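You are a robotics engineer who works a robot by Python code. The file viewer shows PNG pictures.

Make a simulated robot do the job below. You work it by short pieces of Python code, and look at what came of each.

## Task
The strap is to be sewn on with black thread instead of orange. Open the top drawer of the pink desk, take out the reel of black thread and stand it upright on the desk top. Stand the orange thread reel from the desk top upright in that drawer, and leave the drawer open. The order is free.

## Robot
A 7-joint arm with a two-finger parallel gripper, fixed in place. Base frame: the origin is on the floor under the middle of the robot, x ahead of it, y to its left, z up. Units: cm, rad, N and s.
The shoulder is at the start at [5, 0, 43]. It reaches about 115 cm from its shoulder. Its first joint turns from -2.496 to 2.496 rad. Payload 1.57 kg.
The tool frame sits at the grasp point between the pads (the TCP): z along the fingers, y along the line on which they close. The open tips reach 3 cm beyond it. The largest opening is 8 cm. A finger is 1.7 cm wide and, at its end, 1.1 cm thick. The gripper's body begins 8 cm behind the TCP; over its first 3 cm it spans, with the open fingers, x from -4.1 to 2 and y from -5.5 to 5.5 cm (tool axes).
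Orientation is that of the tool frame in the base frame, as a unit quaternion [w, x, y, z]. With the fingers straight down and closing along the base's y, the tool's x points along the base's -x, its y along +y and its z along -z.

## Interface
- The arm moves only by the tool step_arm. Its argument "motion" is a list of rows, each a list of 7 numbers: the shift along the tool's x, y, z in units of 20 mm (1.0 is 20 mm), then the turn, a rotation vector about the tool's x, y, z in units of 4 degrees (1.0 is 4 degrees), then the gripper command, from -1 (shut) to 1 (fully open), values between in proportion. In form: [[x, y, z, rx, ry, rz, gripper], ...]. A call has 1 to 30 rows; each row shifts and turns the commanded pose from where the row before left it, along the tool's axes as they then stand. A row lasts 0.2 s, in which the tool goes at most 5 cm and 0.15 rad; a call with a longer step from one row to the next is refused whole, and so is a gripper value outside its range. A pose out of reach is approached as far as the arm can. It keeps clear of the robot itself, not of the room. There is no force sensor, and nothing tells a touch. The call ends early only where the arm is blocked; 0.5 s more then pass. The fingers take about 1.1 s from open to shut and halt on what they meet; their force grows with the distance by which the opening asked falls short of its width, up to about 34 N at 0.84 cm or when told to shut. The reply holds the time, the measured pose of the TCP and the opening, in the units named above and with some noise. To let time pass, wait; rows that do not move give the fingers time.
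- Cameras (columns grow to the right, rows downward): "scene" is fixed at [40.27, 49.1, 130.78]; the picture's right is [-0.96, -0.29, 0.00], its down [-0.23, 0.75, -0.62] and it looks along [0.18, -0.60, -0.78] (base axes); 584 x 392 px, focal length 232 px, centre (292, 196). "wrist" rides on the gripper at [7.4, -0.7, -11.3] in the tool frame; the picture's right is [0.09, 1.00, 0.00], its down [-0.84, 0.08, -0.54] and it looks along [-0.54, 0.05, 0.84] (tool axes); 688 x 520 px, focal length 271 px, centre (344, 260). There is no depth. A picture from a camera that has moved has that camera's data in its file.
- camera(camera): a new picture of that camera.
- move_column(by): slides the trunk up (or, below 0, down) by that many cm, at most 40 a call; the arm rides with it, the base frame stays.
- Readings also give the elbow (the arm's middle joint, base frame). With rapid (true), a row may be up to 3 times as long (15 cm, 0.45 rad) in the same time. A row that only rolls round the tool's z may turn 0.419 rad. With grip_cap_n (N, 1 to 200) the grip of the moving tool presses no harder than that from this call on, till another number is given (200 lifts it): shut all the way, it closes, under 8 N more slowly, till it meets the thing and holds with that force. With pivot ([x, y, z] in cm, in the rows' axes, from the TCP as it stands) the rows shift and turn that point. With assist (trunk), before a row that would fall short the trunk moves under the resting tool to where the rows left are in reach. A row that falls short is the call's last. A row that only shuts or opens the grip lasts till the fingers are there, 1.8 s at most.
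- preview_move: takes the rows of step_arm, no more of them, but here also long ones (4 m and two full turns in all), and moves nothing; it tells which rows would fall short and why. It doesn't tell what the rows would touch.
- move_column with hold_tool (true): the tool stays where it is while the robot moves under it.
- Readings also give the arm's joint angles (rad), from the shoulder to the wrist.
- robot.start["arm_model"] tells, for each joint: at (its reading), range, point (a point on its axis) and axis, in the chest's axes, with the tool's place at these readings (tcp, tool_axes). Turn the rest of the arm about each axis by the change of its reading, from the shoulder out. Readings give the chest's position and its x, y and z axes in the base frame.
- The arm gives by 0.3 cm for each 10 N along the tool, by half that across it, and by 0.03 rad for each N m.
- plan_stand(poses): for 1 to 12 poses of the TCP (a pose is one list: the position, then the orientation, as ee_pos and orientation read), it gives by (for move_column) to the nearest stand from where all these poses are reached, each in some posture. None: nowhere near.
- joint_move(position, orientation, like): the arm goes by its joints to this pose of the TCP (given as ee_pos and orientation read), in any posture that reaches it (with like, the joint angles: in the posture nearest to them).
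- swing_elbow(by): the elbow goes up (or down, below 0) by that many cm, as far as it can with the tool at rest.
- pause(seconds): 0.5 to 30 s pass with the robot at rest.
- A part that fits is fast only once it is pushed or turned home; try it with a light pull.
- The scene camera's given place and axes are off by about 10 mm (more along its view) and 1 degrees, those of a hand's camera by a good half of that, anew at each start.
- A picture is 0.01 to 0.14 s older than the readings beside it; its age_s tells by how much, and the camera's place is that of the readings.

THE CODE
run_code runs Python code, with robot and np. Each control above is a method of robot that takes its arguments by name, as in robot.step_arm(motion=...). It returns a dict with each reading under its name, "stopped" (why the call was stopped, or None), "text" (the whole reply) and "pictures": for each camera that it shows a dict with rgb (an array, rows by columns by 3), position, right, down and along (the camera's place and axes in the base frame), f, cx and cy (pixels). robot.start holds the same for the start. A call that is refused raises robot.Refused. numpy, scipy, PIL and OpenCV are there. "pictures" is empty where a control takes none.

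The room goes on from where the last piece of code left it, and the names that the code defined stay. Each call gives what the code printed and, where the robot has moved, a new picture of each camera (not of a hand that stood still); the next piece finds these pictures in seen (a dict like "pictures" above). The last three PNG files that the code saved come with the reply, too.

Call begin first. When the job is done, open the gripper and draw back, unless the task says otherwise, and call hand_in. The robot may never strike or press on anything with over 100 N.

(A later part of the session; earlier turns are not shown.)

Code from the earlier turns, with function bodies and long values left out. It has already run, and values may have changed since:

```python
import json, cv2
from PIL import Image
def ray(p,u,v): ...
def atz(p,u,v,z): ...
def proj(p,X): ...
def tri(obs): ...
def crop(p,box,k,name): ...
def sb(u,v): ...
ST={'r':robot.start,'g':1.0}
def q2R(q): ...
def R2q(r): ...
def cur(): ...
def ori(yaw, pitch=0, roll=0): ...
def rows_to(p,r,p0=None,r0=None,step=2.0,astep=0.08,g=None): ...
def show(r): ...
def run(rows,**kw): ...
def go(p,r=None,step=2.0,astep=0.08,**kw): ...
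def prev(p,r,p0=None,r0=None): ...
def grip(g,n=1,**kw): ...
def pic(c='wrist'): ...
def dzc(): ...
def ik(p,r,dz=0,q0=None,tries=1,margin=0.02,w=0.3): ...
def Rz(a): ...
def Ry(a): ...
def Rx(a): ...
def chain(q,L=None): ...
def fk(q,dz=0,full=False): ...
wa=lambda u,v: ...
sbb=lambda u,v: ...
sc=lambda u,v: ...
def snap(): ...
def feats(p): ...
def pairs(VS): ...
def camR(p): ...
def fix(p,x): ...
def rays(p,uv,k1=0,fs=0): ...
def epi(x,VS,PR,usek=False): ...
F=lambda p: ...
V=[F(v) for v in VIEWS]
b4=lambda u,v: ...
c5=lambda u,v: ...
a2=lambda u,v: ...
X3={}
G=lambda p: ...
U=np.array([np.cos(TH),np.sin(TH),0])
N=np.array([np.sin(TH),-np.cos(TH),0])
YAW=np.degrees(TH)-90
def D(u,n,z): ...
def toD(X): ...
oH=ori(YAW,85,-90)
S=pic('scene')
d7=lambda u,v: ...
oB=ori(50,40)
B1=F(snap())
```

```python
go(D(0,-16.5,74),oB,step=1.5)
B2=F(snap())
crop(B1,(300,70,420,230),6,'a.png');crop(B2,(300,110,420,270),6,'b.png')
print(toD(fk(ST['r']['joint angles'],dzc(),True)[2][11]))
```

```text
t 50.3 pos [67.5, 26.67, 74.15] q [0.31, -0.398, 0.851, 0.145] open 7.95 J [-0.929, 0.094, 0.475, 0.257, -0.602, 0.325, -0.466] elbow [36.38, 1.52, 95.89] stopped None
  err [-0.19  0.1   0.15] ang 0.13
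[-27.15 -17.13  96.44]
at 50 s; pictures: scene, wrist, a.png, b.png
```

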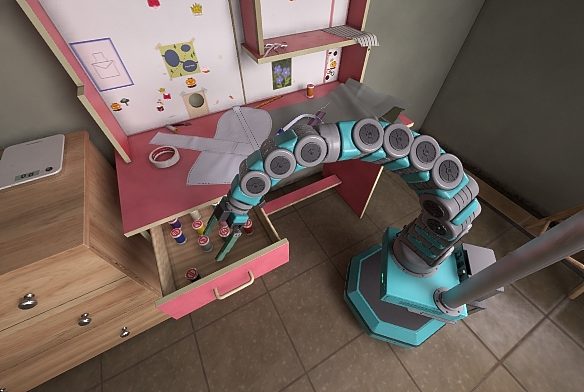

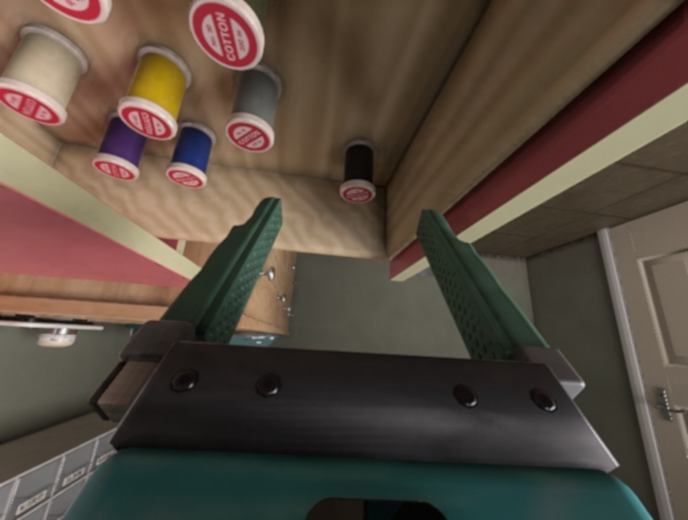

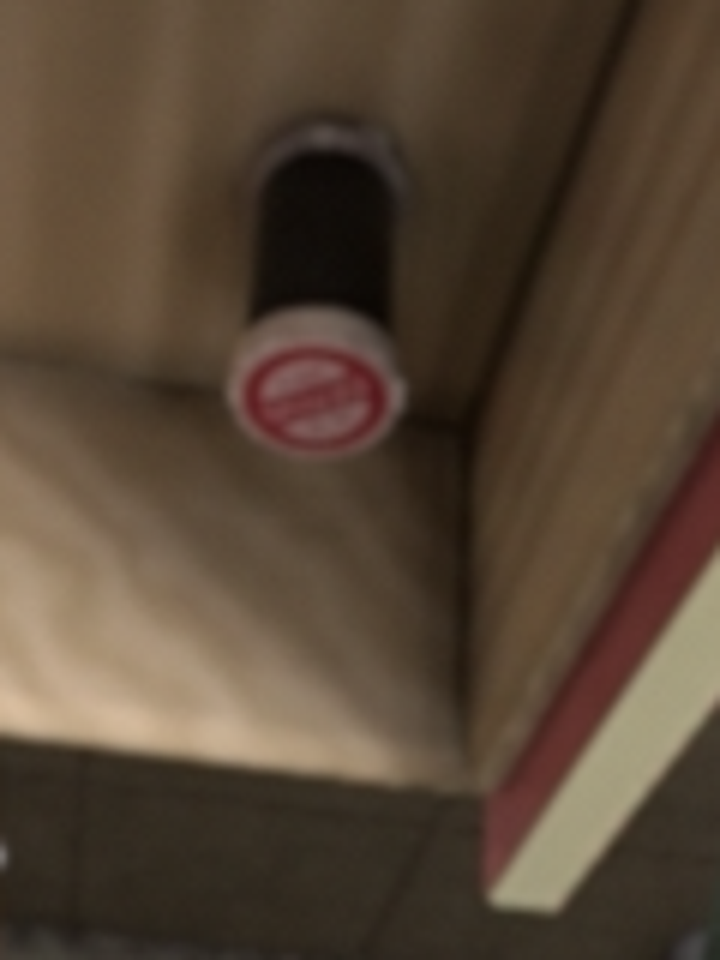

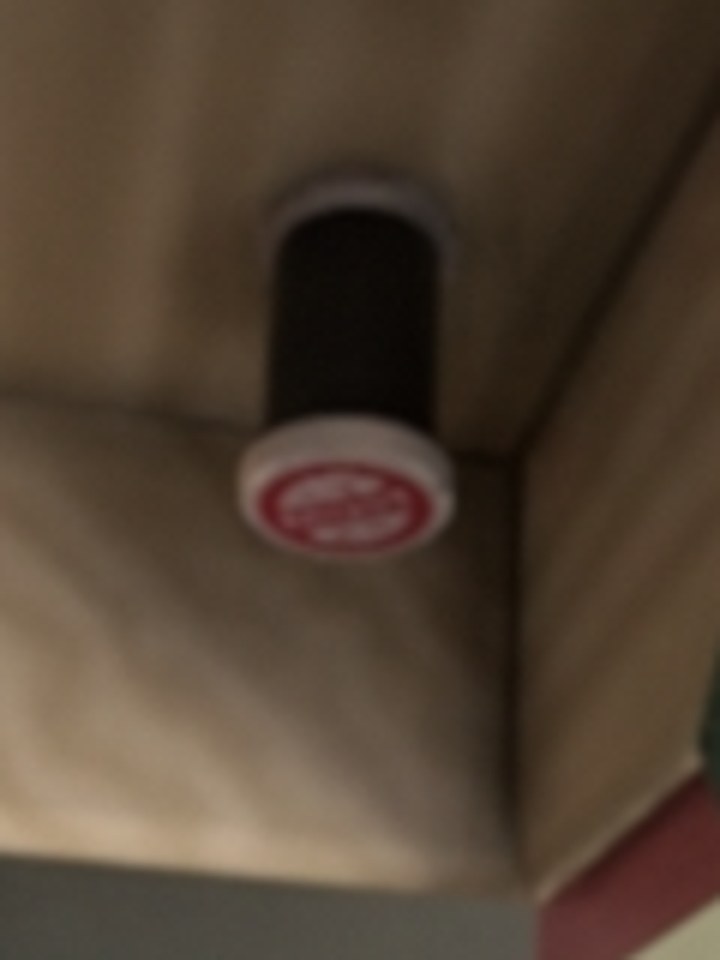

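```python
a=lambda u,v:(300+u/6,70+v/6);b=lambda u,v:(300+u/6,110+v/6)
def T(ob):
    X,e=tri(ob);print(toD(X),e);return X
Xb=T([(B1,*a(316,399)),(B2,*b(347,508))])
Xb2=T([(B1,*a(316,399)),(B2,*b(347,508)),(G(S),*d7(432,725))])
fl=T([(B1,*a(472,428)),(B2,*b(520,462))])
T([(B1,*a(482,795)),(B2,*b(533,893))])
T([(B1,*a(490,905)),(B2,392,282)])
T([(B1,267.5,73),(B2,250,135)])
print('dia',(456-238)/6/B2['f']*((Xb-B2['position'])@B2['along']),'thread',(438-268)/6/B2['f']*((Xb-[0,0,1]-B2['position'])@B2['along']))
print('base near edge',toD(atz(B2,*b(362,172),fl[2])),toD(atz(B1,*a(330,120),fl[2])))
print('front inner floor line',toD(atz(B2,490,3,fl[2])),toD(atz(B1,432,3,fl[2])))
```

```text
[  9.69 -18.4   65.55] [0.04, 0.04]
[  9.56 -18.35  65.66] [0.01, 0.07, 0.06]
[ 15.6  -22.92  60.59] [0.05, 0.05]
[ 17.13 -23.79  69.29] [0.05, 0.05]
[ 16.7 -24.   72.2] [0.12, 0.12]
[ 3.57 -9.63 65.54] [0.03, 0.03]
dia 3.4550332666852746 thread 2.723139351115977
base near edge [  8.04 -18.12  60.59] [  8.15 -18.1   60.59]
front inner floor line [ -3.75 -22.97  60.59] [ -1.11 -22.88  60.59]
at 50 s; pictures: none, as the robot has not moved
```

```python
oB=ori(55,33);zt=oB.as_matrix()[:,2]
for P in (D(2.5,2,78.8),D(2.5,2,81),D(4,2,80),D(0,-12,82)):
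    print(P,[round(float(ik(P,ori(yw,33),dzc(),q0=[-0.2,0.25,0,0.2,0,0.4,0])[1]),2) for yw in (12,30)])
CB=D(9.65,-18.3,64.6)
PG=CB-0.8*zt
ST['g']=0.25
prev(PG-7*zt,oB)
go(PG-7*zt,oB,step=1.0,astep=0.05)
B3=F(snap())
print(proj(B3,Xb),proj(B3,D(9.65,-18.3,65.6)))
crop(B3,(280,110,440,290),5,'a.png')
```

```text
[82.51 15.22 78.8 ] [0.0, 0.0]
[82.51 15.22 81.  ] [0.0, 0.39]
[83.58 16.27 80.  ] [0.19, 0.75]
[70.87 23.38 82.  ] [0.0, 0.0]
every row is in reach
t 52.2 pos [71.09, 30.99, 71.04] q [0.254, -0.441, 0.851, 0.131] open 4.97 J [-1.105, 0.211, 0.468, 0.106, -0.351, 0.438, -0.71] elbow [39.73, 11.7, 92.41] stopped None
  err [ 0.26 -0.18 -0.1 ] ang 0.32
[352.18 204.67] [351.01 204.68]
at 52 s; pictures: scene, wrist, a.png
```

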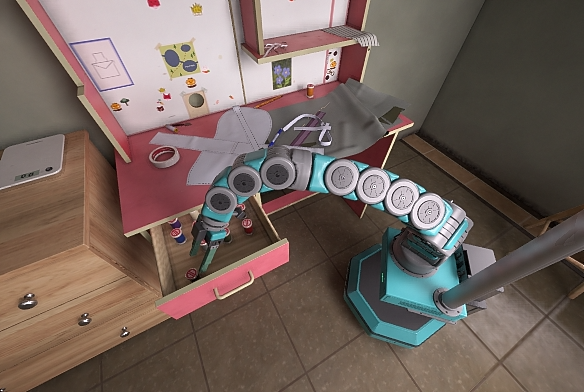

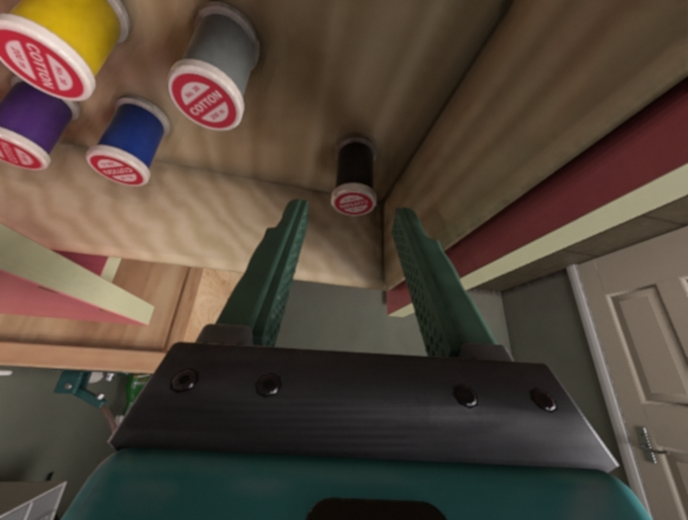

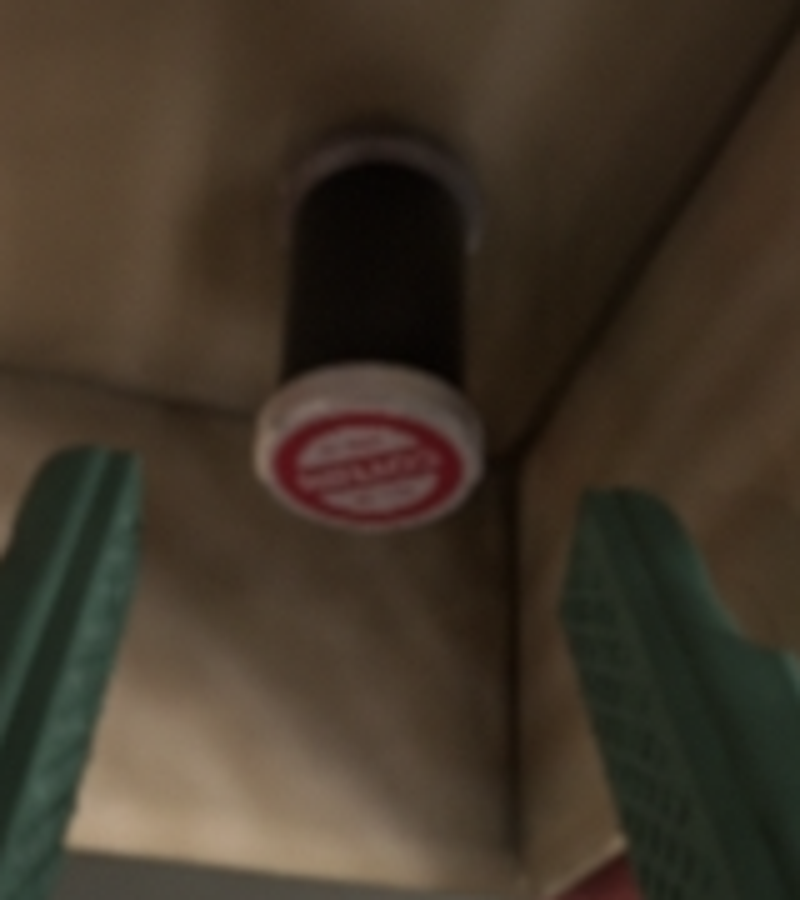

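```python
Xb3=atz(B3,353.8,203.6,65.6);print(toD(Xb3))
def inT(X): p,r=cur(); return r.inv().apply(np.array(X)-p)
print(inT(Xb3))
CB=np.r_[(Xb3[:2]+Xb[:2])/2,64.6];PG=CB-0.8*zt
go(PG-3*zt,oB,step=0.8)
B4=F(snap());print(inT(Xb3),proj(B4,Xb3))
crop(B4,(280,130,440,310),5,'a.png')
```

```text
[  9.46 -18.46  65.6 ]
[-0.44  0.53  6.79]
t 53.6 pos [71.72, 33.06, 67.69] q [0.252, -0.444, 0.85, 0.131] open 4.97 J [-1.105, 0.237, 0.469, 0.106, -0.29, 0.422, -0.728] elbow [40.94, 13.74, 90.08] stopped None
  err [-0.21  0.07 -0.1 ] ang 0.16
[-0.56 -0.16  2.86] [346.   228.98]
at 54 s; pictures: scene, wrist, a.png
```

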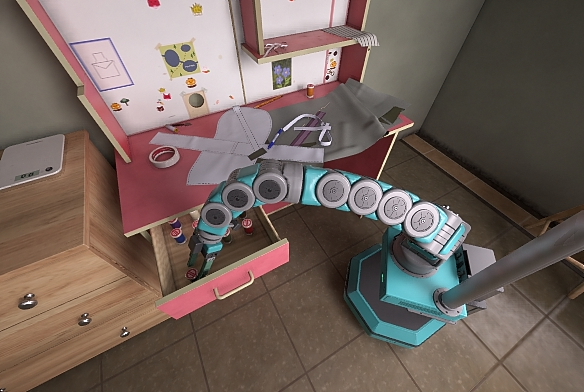

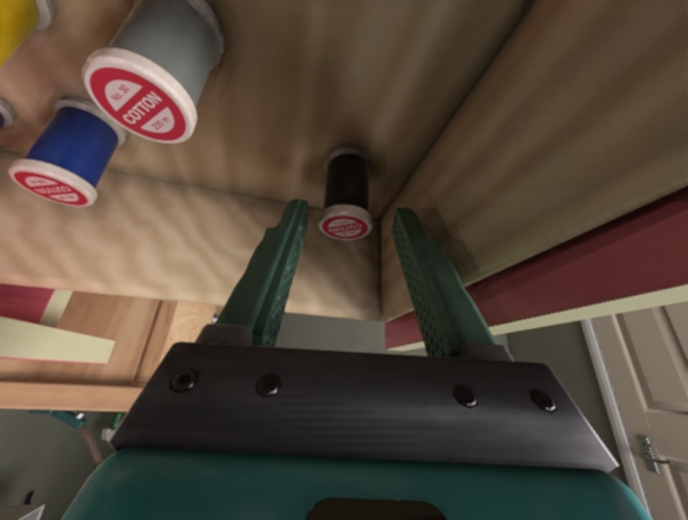

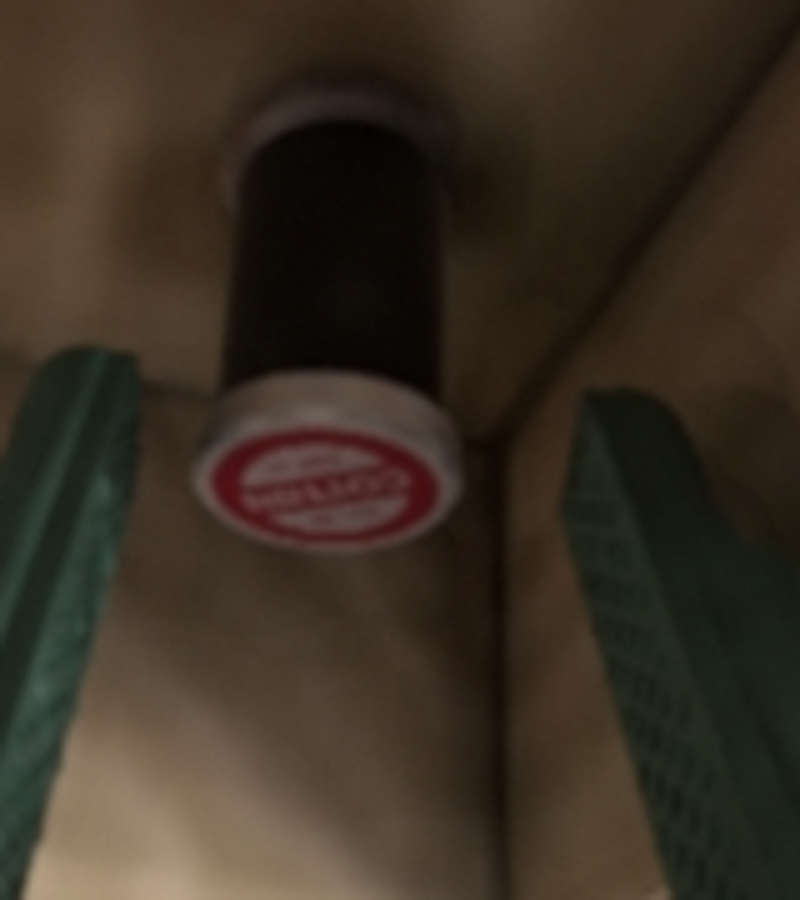

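```python
def rel(d,step=0.8,**kw):
    d=np.array(d,float);n=int(max(1,np.ceil(np.linalg.norm(d)/step)))
    return run([[*map(float,d/n/2),0,0,0,float(ST['g'])]]*n,**kw)
def relW(dw,step=0.8,**kw): return rel(cur()[1].inv().apply(dw),step,**kw)
rel([0.1,-0.25,0]);rel([0,0,2.9],0.6)
B5=F(snap());print(inT(Xb3),proj(B5,Xb3),toD(cur()[0]))
crop(B5,(270,140,450,320),5,'a.png')
```

```text
t 54.2 pos [71.87, 32.8, 67.7] q [0.252, -0.444, 0.85, 0.131] open 4.97 J [-1.103, 0.239, 0.469, 0.105, -0.284, 0.424, -0.735] elbow [41.3, 13.26, 90.08] stopped None
t 55.6 pos [72.92, 34.15, 65.25] q [0.252, -0.444, 0.85, 0.131] open 4.97 J [-1.131, 0.269, 0.485, 0.087, -0.222, 0.422, -0.766] elbow [41.86, 15.22, 88.08] stopped None
[-0.56  0.19 -0.05] [354.11 255.95] [  9.05 -18.19  65.25]
at 56 s; pictures: scene, wrist, a.png
```

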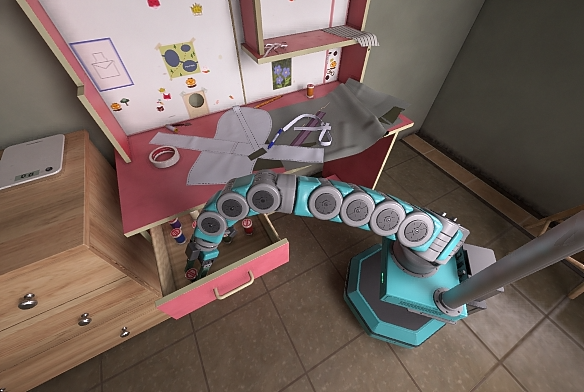

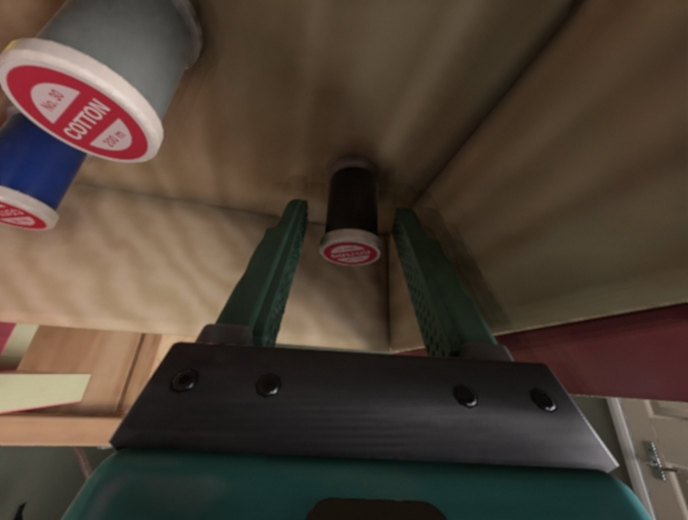

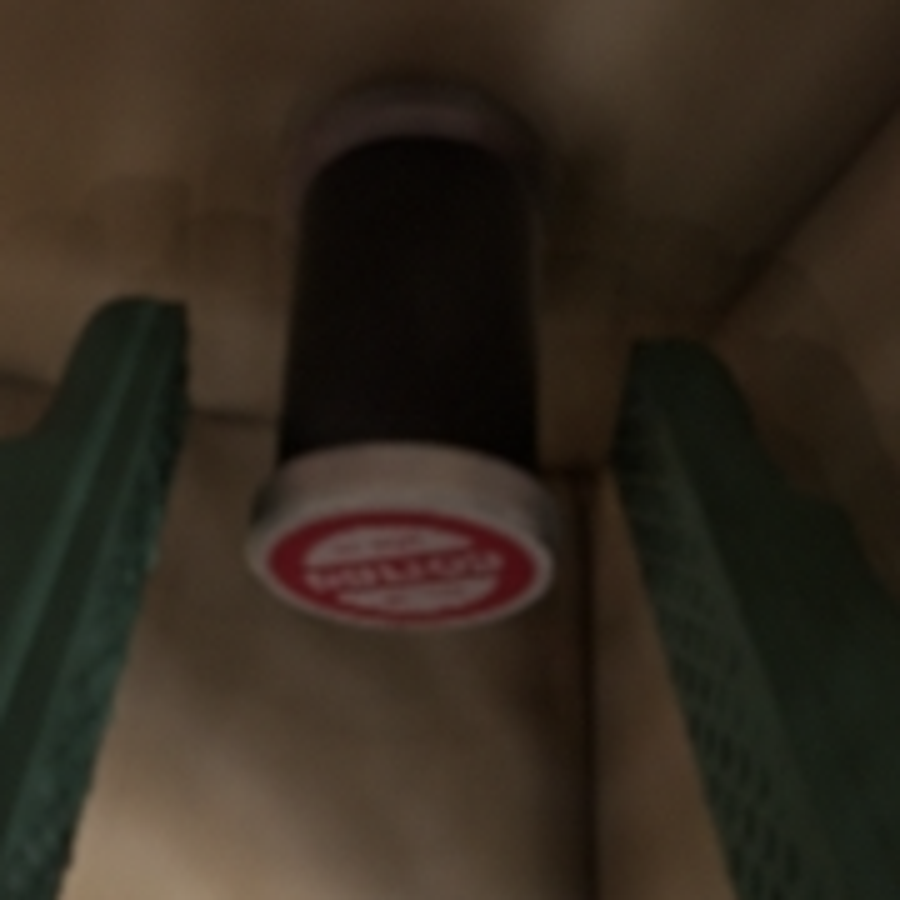

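```python
grip(-1,grip_cap_n=15)
r=robot.pause(seconds=0.5);ST['r']=r;show(r)
GB=cur(); B6=F(snap())
relW([0,0,2],0.5)
B7=F(snap())
Image.fromarray(np.hstack([B6['rgb'][130:310,270:430],B7['rgb'][130:310,270:430]])).resize((1280,720),Image.BICUBIC).save('a.png')
```

```text
t 57.3 pos [72.75, 34.17, 65.43] q [0.252, -0.444, 0.85, 0.13] open 3.21 J [-1.131, 0.265, 0.485, 0.089, -0.23, 0.419, -0.763] elbow [41.55, 15.11, 88.35] stopped None
t 57.8 pos [72.76, 34.17, 65.41] q [0.252, -0.444, 0.85, 0.13] open 3.21 J [-1.131, 0.265, 0.485, 0.089, -0.23, 0.419, -0.764] elbow [41.55, 15.11, 88.35] stopped None
t 58.9 pos [72.86, 34.17, 67.41] q [0.252, -0.444, 0.85, 0.13] open 3.21 J [-1.119, 0.269, 0.468, 0.075, -0.211, 0.44, -0.756] elbow [41.74, 15.58, 89.06] stopped None
at 59 s; pictures: scene, wrist, a.png
```

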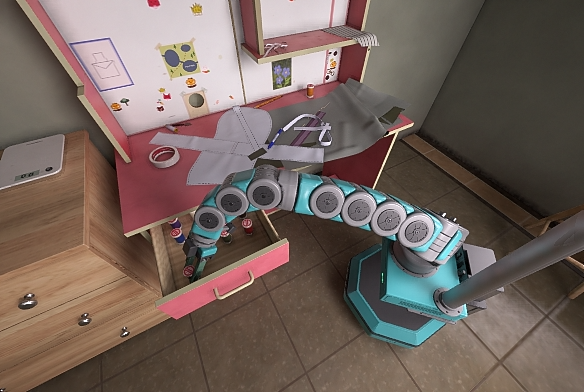

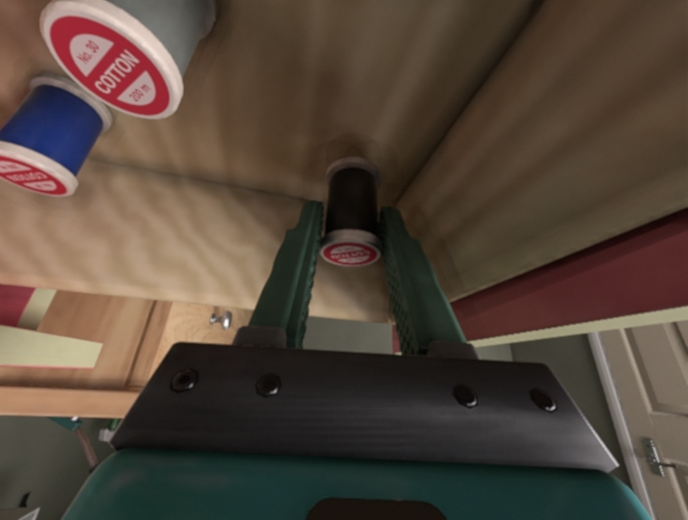

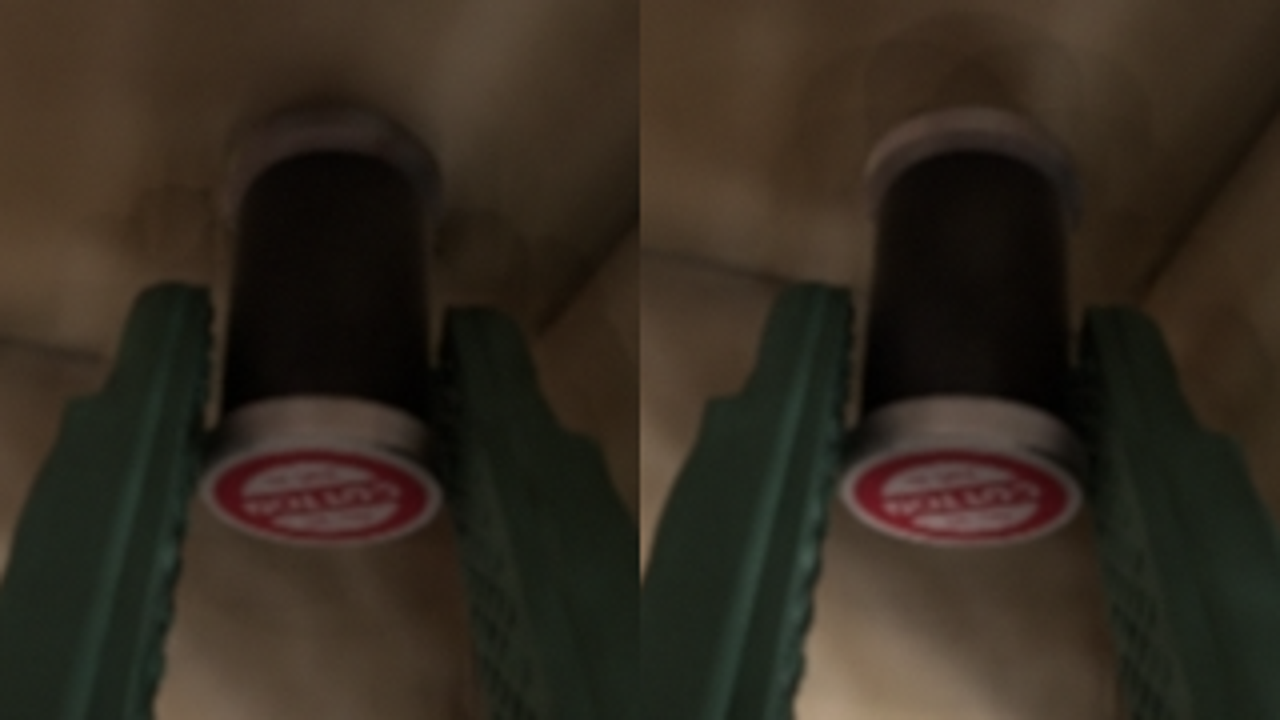

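```python
prev(D(5,-16,76),oB)
go(D(5,-16,76),oB,step=1.0)
oP=ori(12,33)
rows=rows_to(D(0,-13,82),ori(40,33),step=1.2)+rows_to(D(1,-6,82),oP,D(0,-13,82),ori(40,33),step=1.2,astep=0.06)
print(robot.preview_move(motion=rows)['text'])
run(rows);print(toD(cur()[0]))
P1=F(snap())
prev(D(2.5,2,80.5),oP)
```

```text
every row is in reach
t 61.3 pos [71.67, 29.58, 75.85] q [0.252, -0.443, 0.85, 0.132] open 3.21 J [-1.075, 0.255, 0.433, 0.024, -0.216, 0.527, -0.764] elbow [40.8, 13.12, 92.97] stopped None
  err [ 0.08 -0.16 -0.15] ang 0.12
every row is in reach
t 65.0 pos [75.96, 19.85, 82.14] q [0.283, -0.1, 0.953, 0.032] open 3.21 J [-1.031, 0.298, 0.374, -0.063, -0.469, 0.565, -0.155] elbow [40.04, 15.73, 93.9] stopped None
[ 1.12 -5.91 82.14]
every row is in reach
at 65 s; pictures: scene, wrist
```

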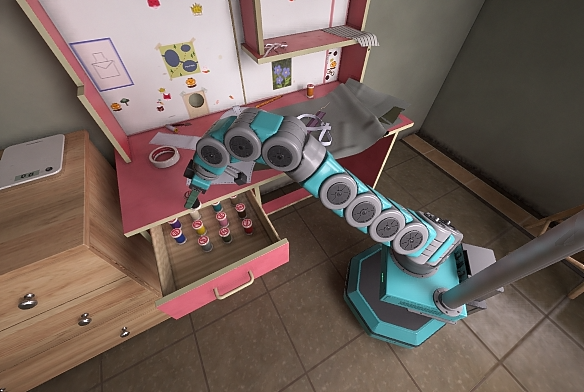

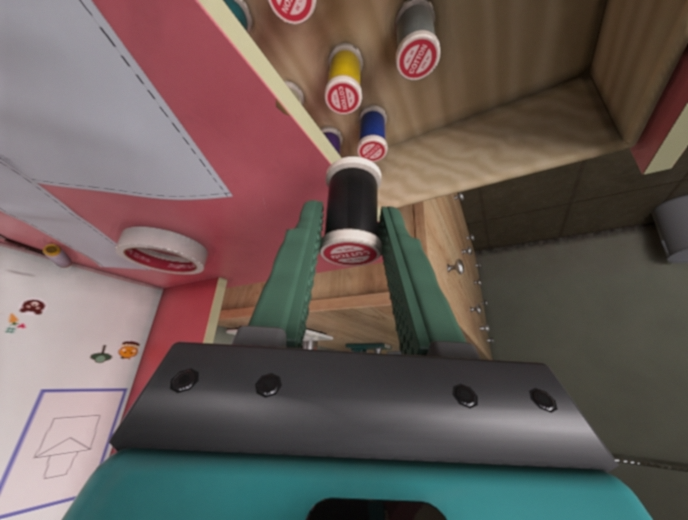

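```python
go(D(3,1.8,80.8),oP,step=1.0)
P2=F(snap());print(toD(cur()[0]))
crop(P1,(180,160,280,240),8,'a.png')
print(proj(P2,X3['cl2']))
crop(P2,(160,80,460,280),4,'b.png')
```

```text
t 67.6 pos [82.55, 15.75, 80.68] q [0.282, -0.099, 0.954, 0.029] open 3.21 J [-0.401, 0.37, 0.113, -0.084, -0.08, 0.593, -0.08] elbow [47.68, 10.4, 90.64] stopped None
  err [-0.18  0.04 -0.12] ang 0.18
[ 2.9   1.65 80.68]
[281.3  168.61]
at 68 s; pictures: scene, wrist, a.png, b.png
```

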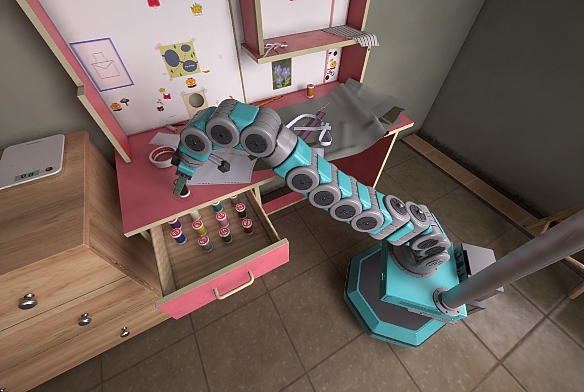

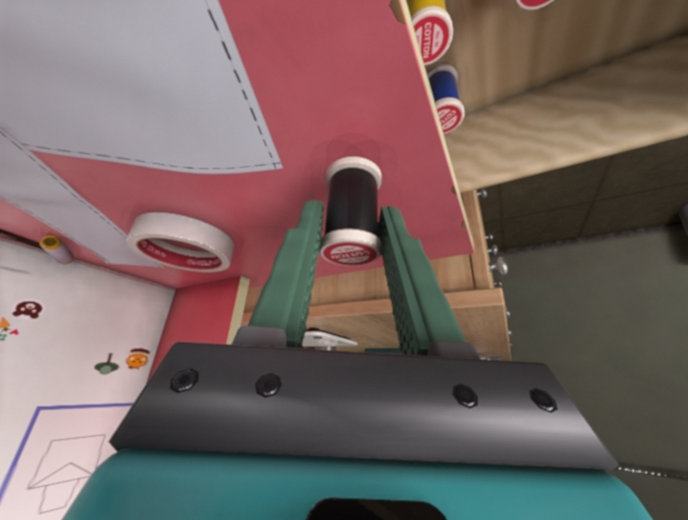

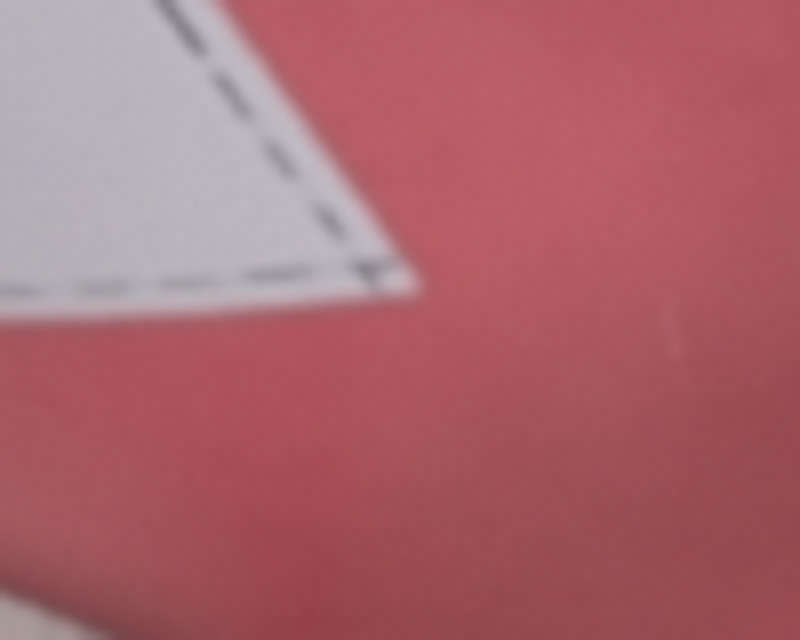

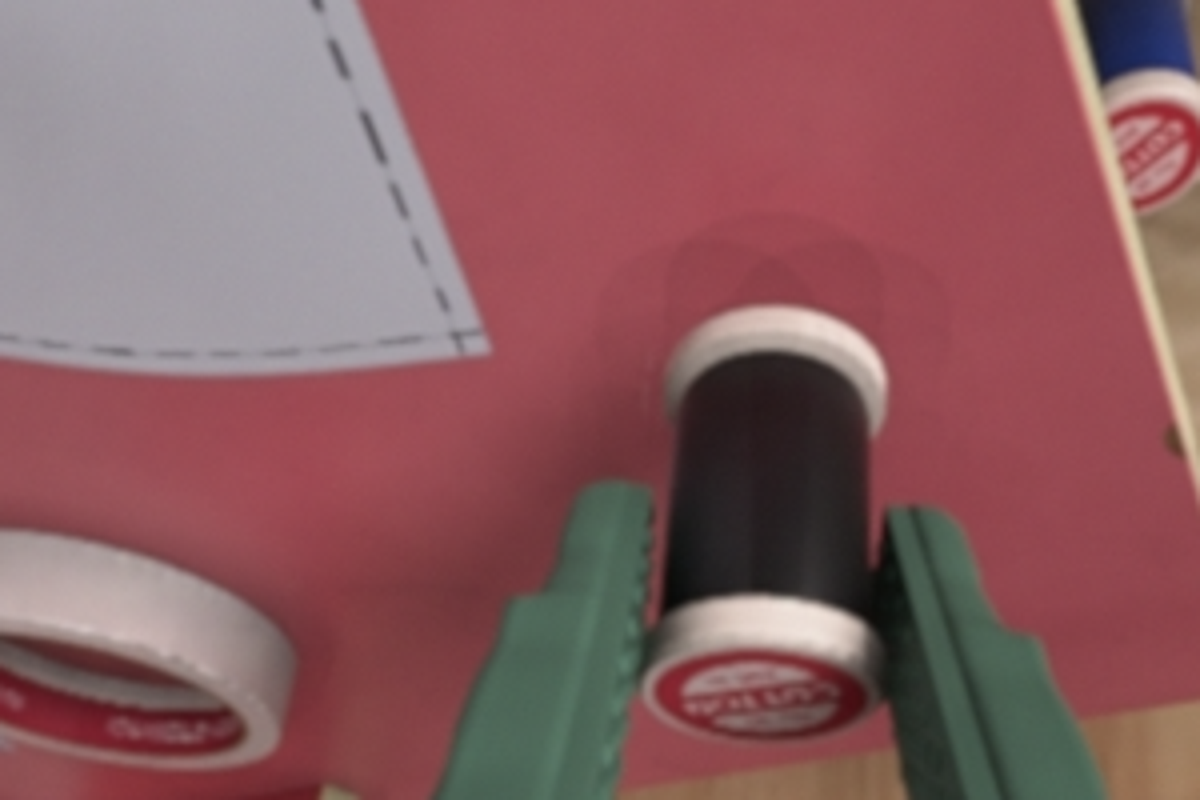

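```python
Xc=T([(P1,180+425/8,160+293/8),(P2,160+493/4,80+354/4)])
Xc=T([(P1,180+425/8,160+293/8),(P2,160+493/4,80+354/4),(V[0],603,199),(V[4],529.5,217.5),(V[5],*c5(152,924))])
relW([0,0,-1.2]+0.3*N+0.3*U,0.4)
r=robot.pause(seconds=0.5);ST['r']=r;show(r)
P3=F(snap());crop(P3,(260,110,460,280),6,'a.png')
```

```text
[ 2.55  7.14 73.84] [0.04, 0.04]
[ 2.26  6.87 74.23] [0.17, 0.07, 0.05, 0.08, 0.15]
t 69.0 pos [82.91, 15.8, 79.58] q [0.282, -0.099, 0.954, 0.029] open 3.21 J [-0.37, 0.332, 0.098, -0.007, -0.087, 0.531, -0.059] elbow [46.78, 9.38, 93.0] stopped None
t 69.5 pos [82.91, 15.81, 79.56] q [0.282, -0.1, 0.954, 0.029] open 3.21 J [-0.37, 0.332, 0.098, -0.009, -0.087, 0.531, -0.059] elbow [46.78, 9.38, 93.0] stopped None
at 69 s; pictures: scene, wrist, a.png
```

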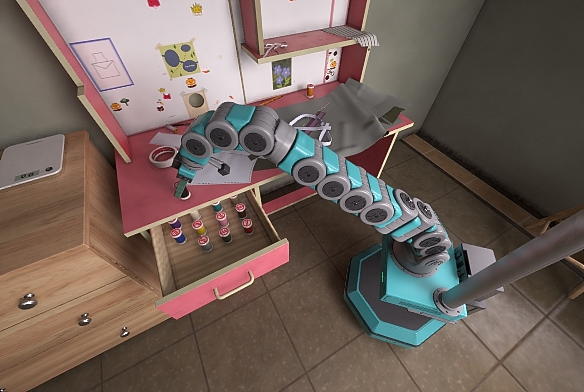

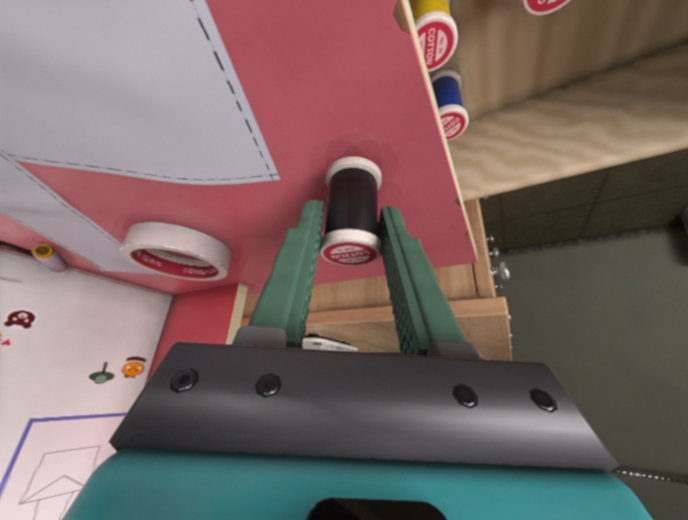

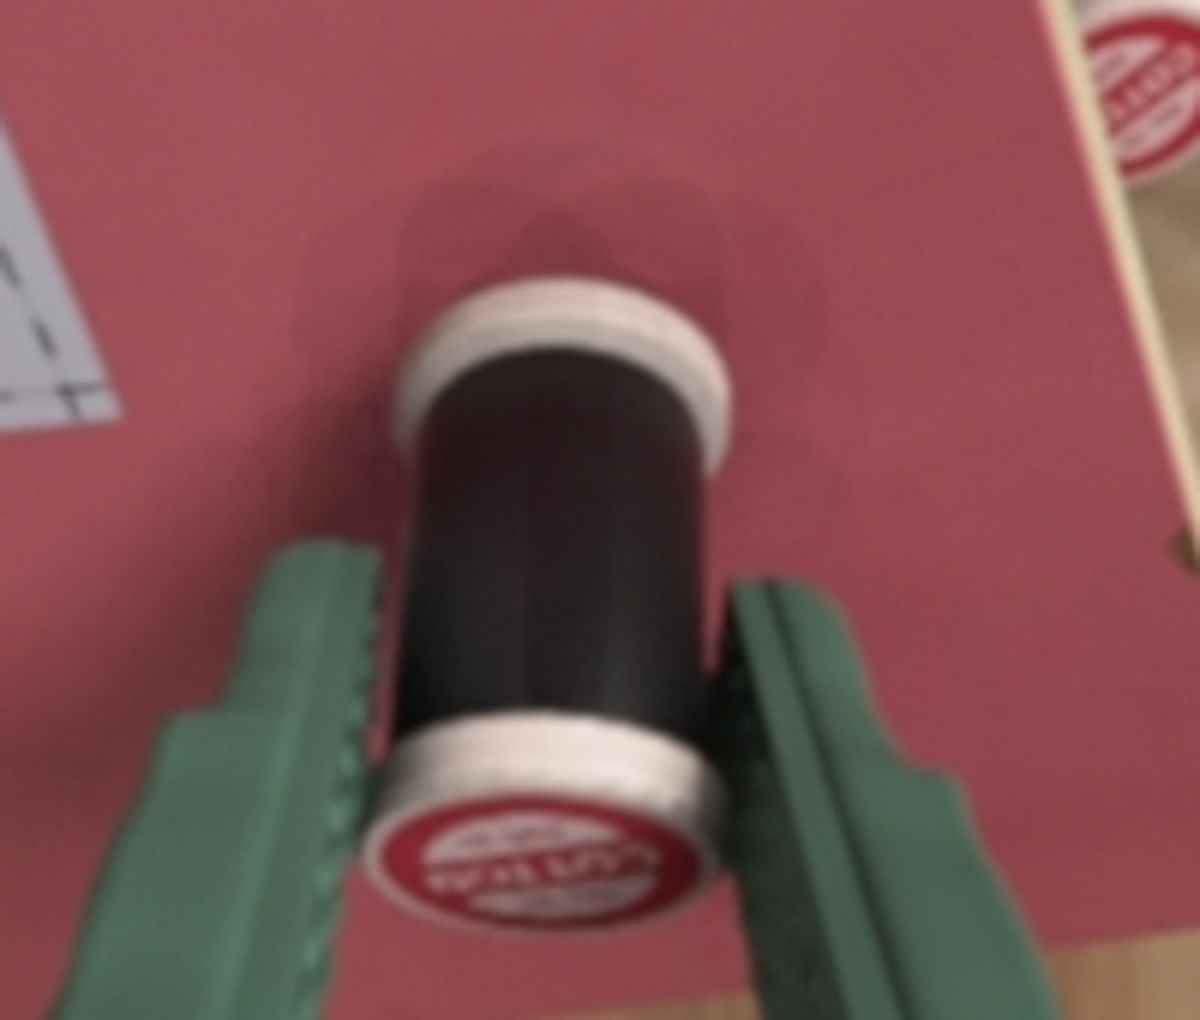

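```python
def shift(A,B,box):
    x0,y0,x1,y1=box
    ga=cv2.cvtColor(A['rgb'],cv2.COLOR_RGB2GRAY).astype(np.float32);gb=cv2.cvtColor(B['rgb'],cv2.COLOR_RGB2GRAY).astype(np.float32)
    m=14;t=ga[y0:y1,x0:x1];r_=cv2.matchTemplate(gb[y0-m:y1+m,x0-m:x1+m],t,cv2.TM_CCOEFF_NORMED)
    j,i=np.unravel_index(r_.argmax(),r_.shape)
    def sub(a,b,c): return 0.5*(a-c)/(a-2*b+c)
    try: return np.array([i-m+sub(r_[j,i-1],r_[j,i],r_[j,i+1]),j-m+sub(r_[j-1,i],r_[j,i],r_[j+1,i])])
    except Exception: return np.array([i-m,j-m])
last=P3
for k in range(3):
    relW([0,0,-0.25],0.25);P4=F(snap())
    print('  reel top',shift(P3,P4,(330,238,372,262)),'foot',shift(P3,P4,(335,152,372,175)),'cloth',shift(P3,P4,(240,150,290,195)))
crop(P4,(260,110,460,280),6,'a.png')
```

```text
t 70.1 pos [82.97, 15.7, 79.36] q [0.282, -0.1, 0.954, 0.029] open 3.21 J [-0.37, 0.328, 0.098, -0.002, -0.089, 0.525, -0.059] elbow [46.52, 9.27, 93.19] stopped None
  reel top [ 0.01 -0.04] foot [-0.    0.06] cloth [-0.86  1.9 ]
t 70.6 pos [82.94, 15.83, 78.92] q [0.281, -0.099, 0.954, 0.029] open 3.21 J [-0.372, 0.325, 0.099, 0.007, -0.093, 0.517, -0.058] elbow [46.57, 9.22, 93.5] stopped None
  reel top [ 0.02 -0.05] foot [0.03 0.1 ] cloth [-2.08  5.99]
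t 71.0 pos [82.82, 15.82, 78.86] q [0.281, -0.098, 0.954, 0.029] open 3.21 J [-0.372, 0.323, 0.099, 0.01, -0.093, 0.513, -0.058] elbow [46.46, 9.08, 93.34] stopped None
  reel top [ 0.01 -0.03] foot [0.04 0.09] cloth [-1.6   7.57]
at 71 s; pictures: scene, wrist, a.png
```

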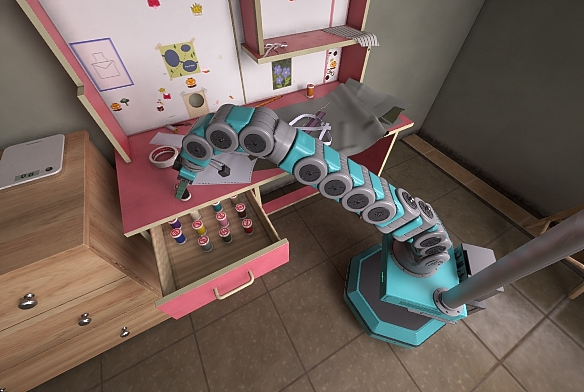

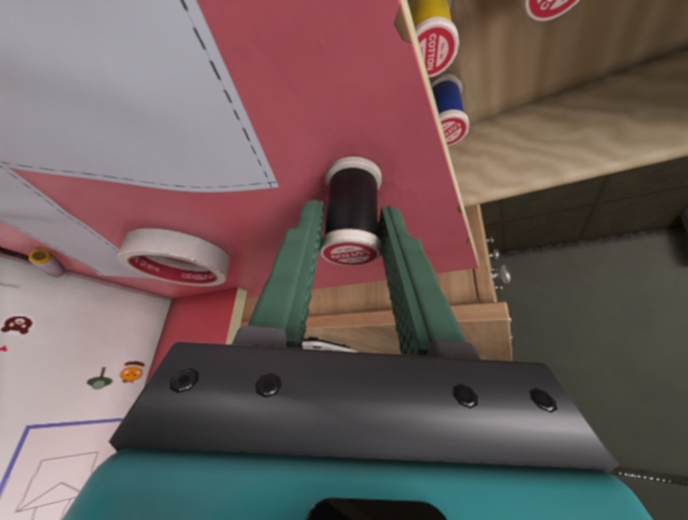

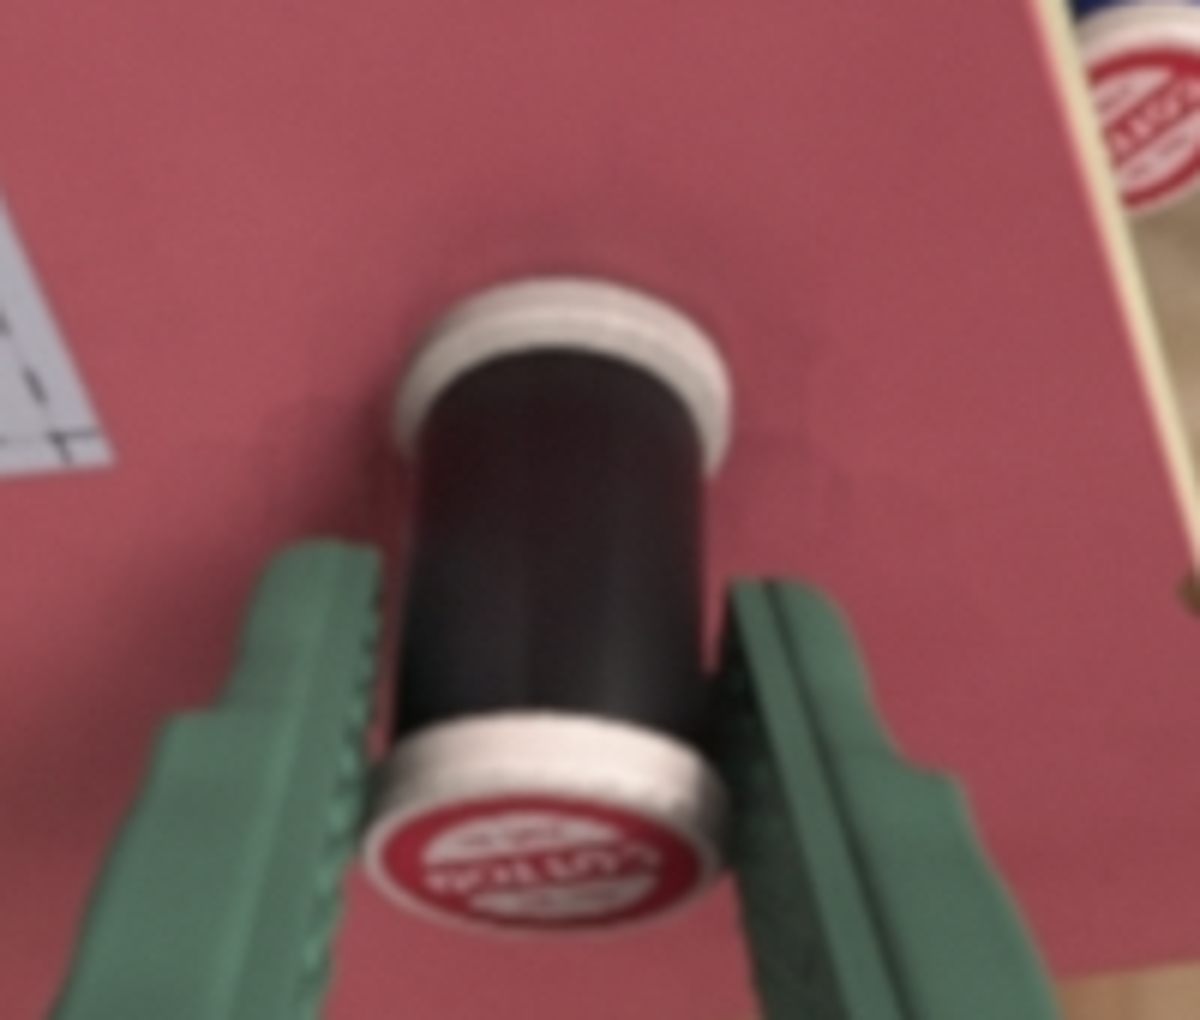

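```python
for k in range(2):
    relW([0,0,-0.17],0.25);P5=F(snap())
    print('  reel top',shift(P3,P5,(330,238,372,262)),'foot',shift(P3,P5,(335,152,372,175)),'cloth',shift(P4,P5,(240,158,290,200)))
crop(P5,(260,110,460,280),6,'a.png')
```

```text
t 71.4 pos [82.82, 15.81, 78.84] q [0.284, -0.098, 0.953, 0.029] open 3.21 J [-0.374, 0.319, 0.101, 0.017, -0.094, 0.506, -0.058] elbow [46.36, 9.24, 93.41] stopped None
  reel top [0.02 0.02] foot [ 0.2  -0.01] cloth [ 0.05 -0.13]
t 71.8 pos [82.81, 15.82, 78.84] q [0.286, -0.099, 0.953, 0.029] open 3.21 J [-0.374, 0.318, 0.099, 0.023, -0.098, 0.501, -0.054] elbow [46.12, 9.05, 93.46] stopped None
  reel top [-0.    0.12] foot [ 0.24 -0.12] cloth [ 0.09 -0.3 ]
at 72 s; pictures: scene, wrist, a.png
```

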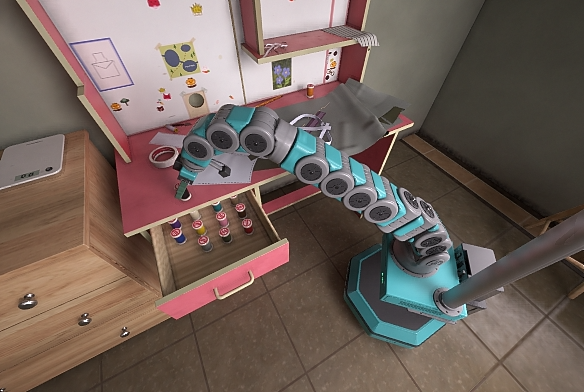

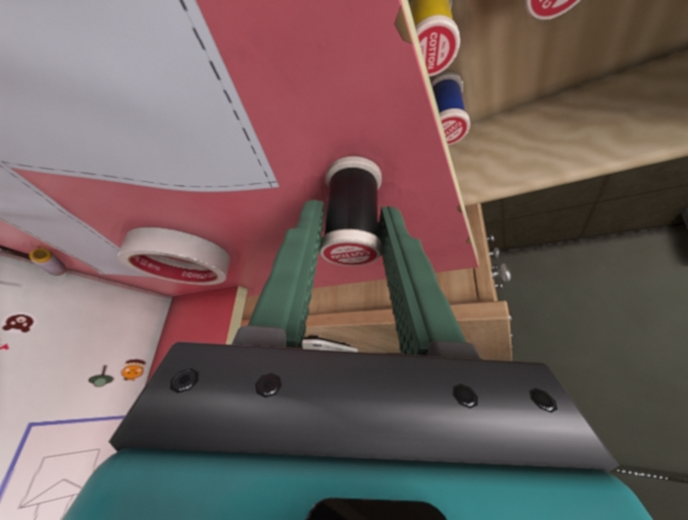

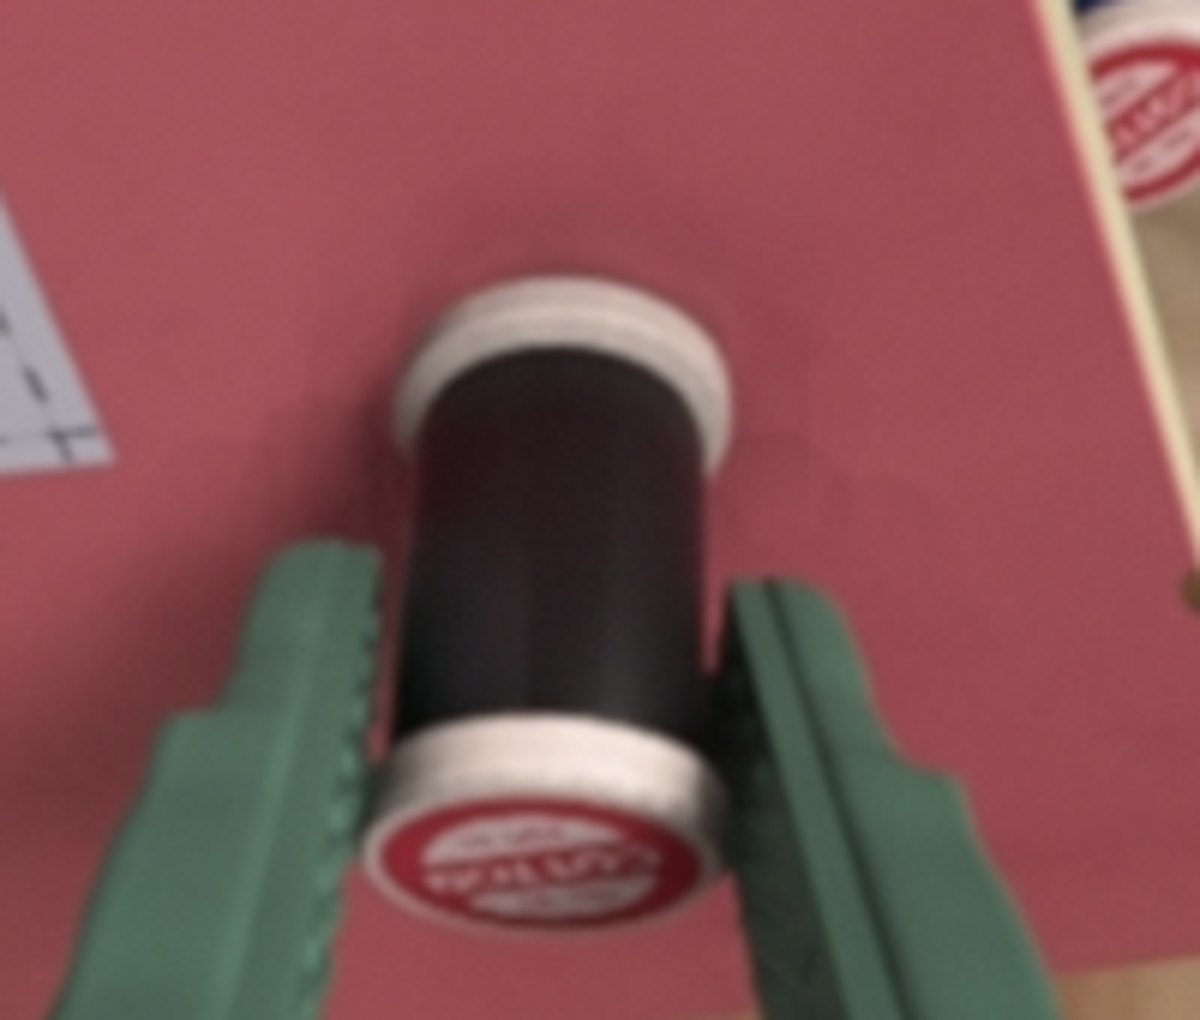

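```python
relW([0,0,0.25],0.25)
grip(0.0);grip(0.5)
P6=F(snap())
rel([0,0,-7],0.8)
P7=F(snap())
Image.fromarray(np.hstack([P6['rgb'][110:310,260:440],P7['rgb'][110:310,260:440]])).resize((1440,800),Image.BICUBIC).save('a.png')
```

```text
t 72.4 pos [82.86, 15.82, 78.84] q [0.283, -0.1, 0.954, 0.03] open 3.2 J [-0.372, 0.321, 0.099, 0.014, -0.094, 0.51, -0.056] elbow [46.32, 9.26, 93.3] stopped None
t 73.4 pos [83.07, 15.73, 78.66] q [0.283, -0.099, 0.954, 0.028] open 4.0 J [-0.372, 0.321, 0.099, 0.016, -0.096, 0.508, -0.056] elbow [46.32, 9.26, 93.3] stopped None
t 74.4 pos [83.07, 15.73, 78.63] q [0.282, -0.099, 0.954, 0.028] open 5.95 J [-0.372, 0.321, 0.099, 0.014, -0.096, 0.51, -0.056] elbow [46.32, 9.26, 93.3] stopped None
t 76.5 pos [79.16, 14.92, 84.51] q [0.282, -0.099, 0.954, 0.028] open 5.95 J [-0.363, 0.288, 0.086, 0.014, -0.108, 0.545, -0.049] elbow [43.16, 8.36, 97.0] stopped None
at 77 s; pictures: scene, wrist, a.png
```

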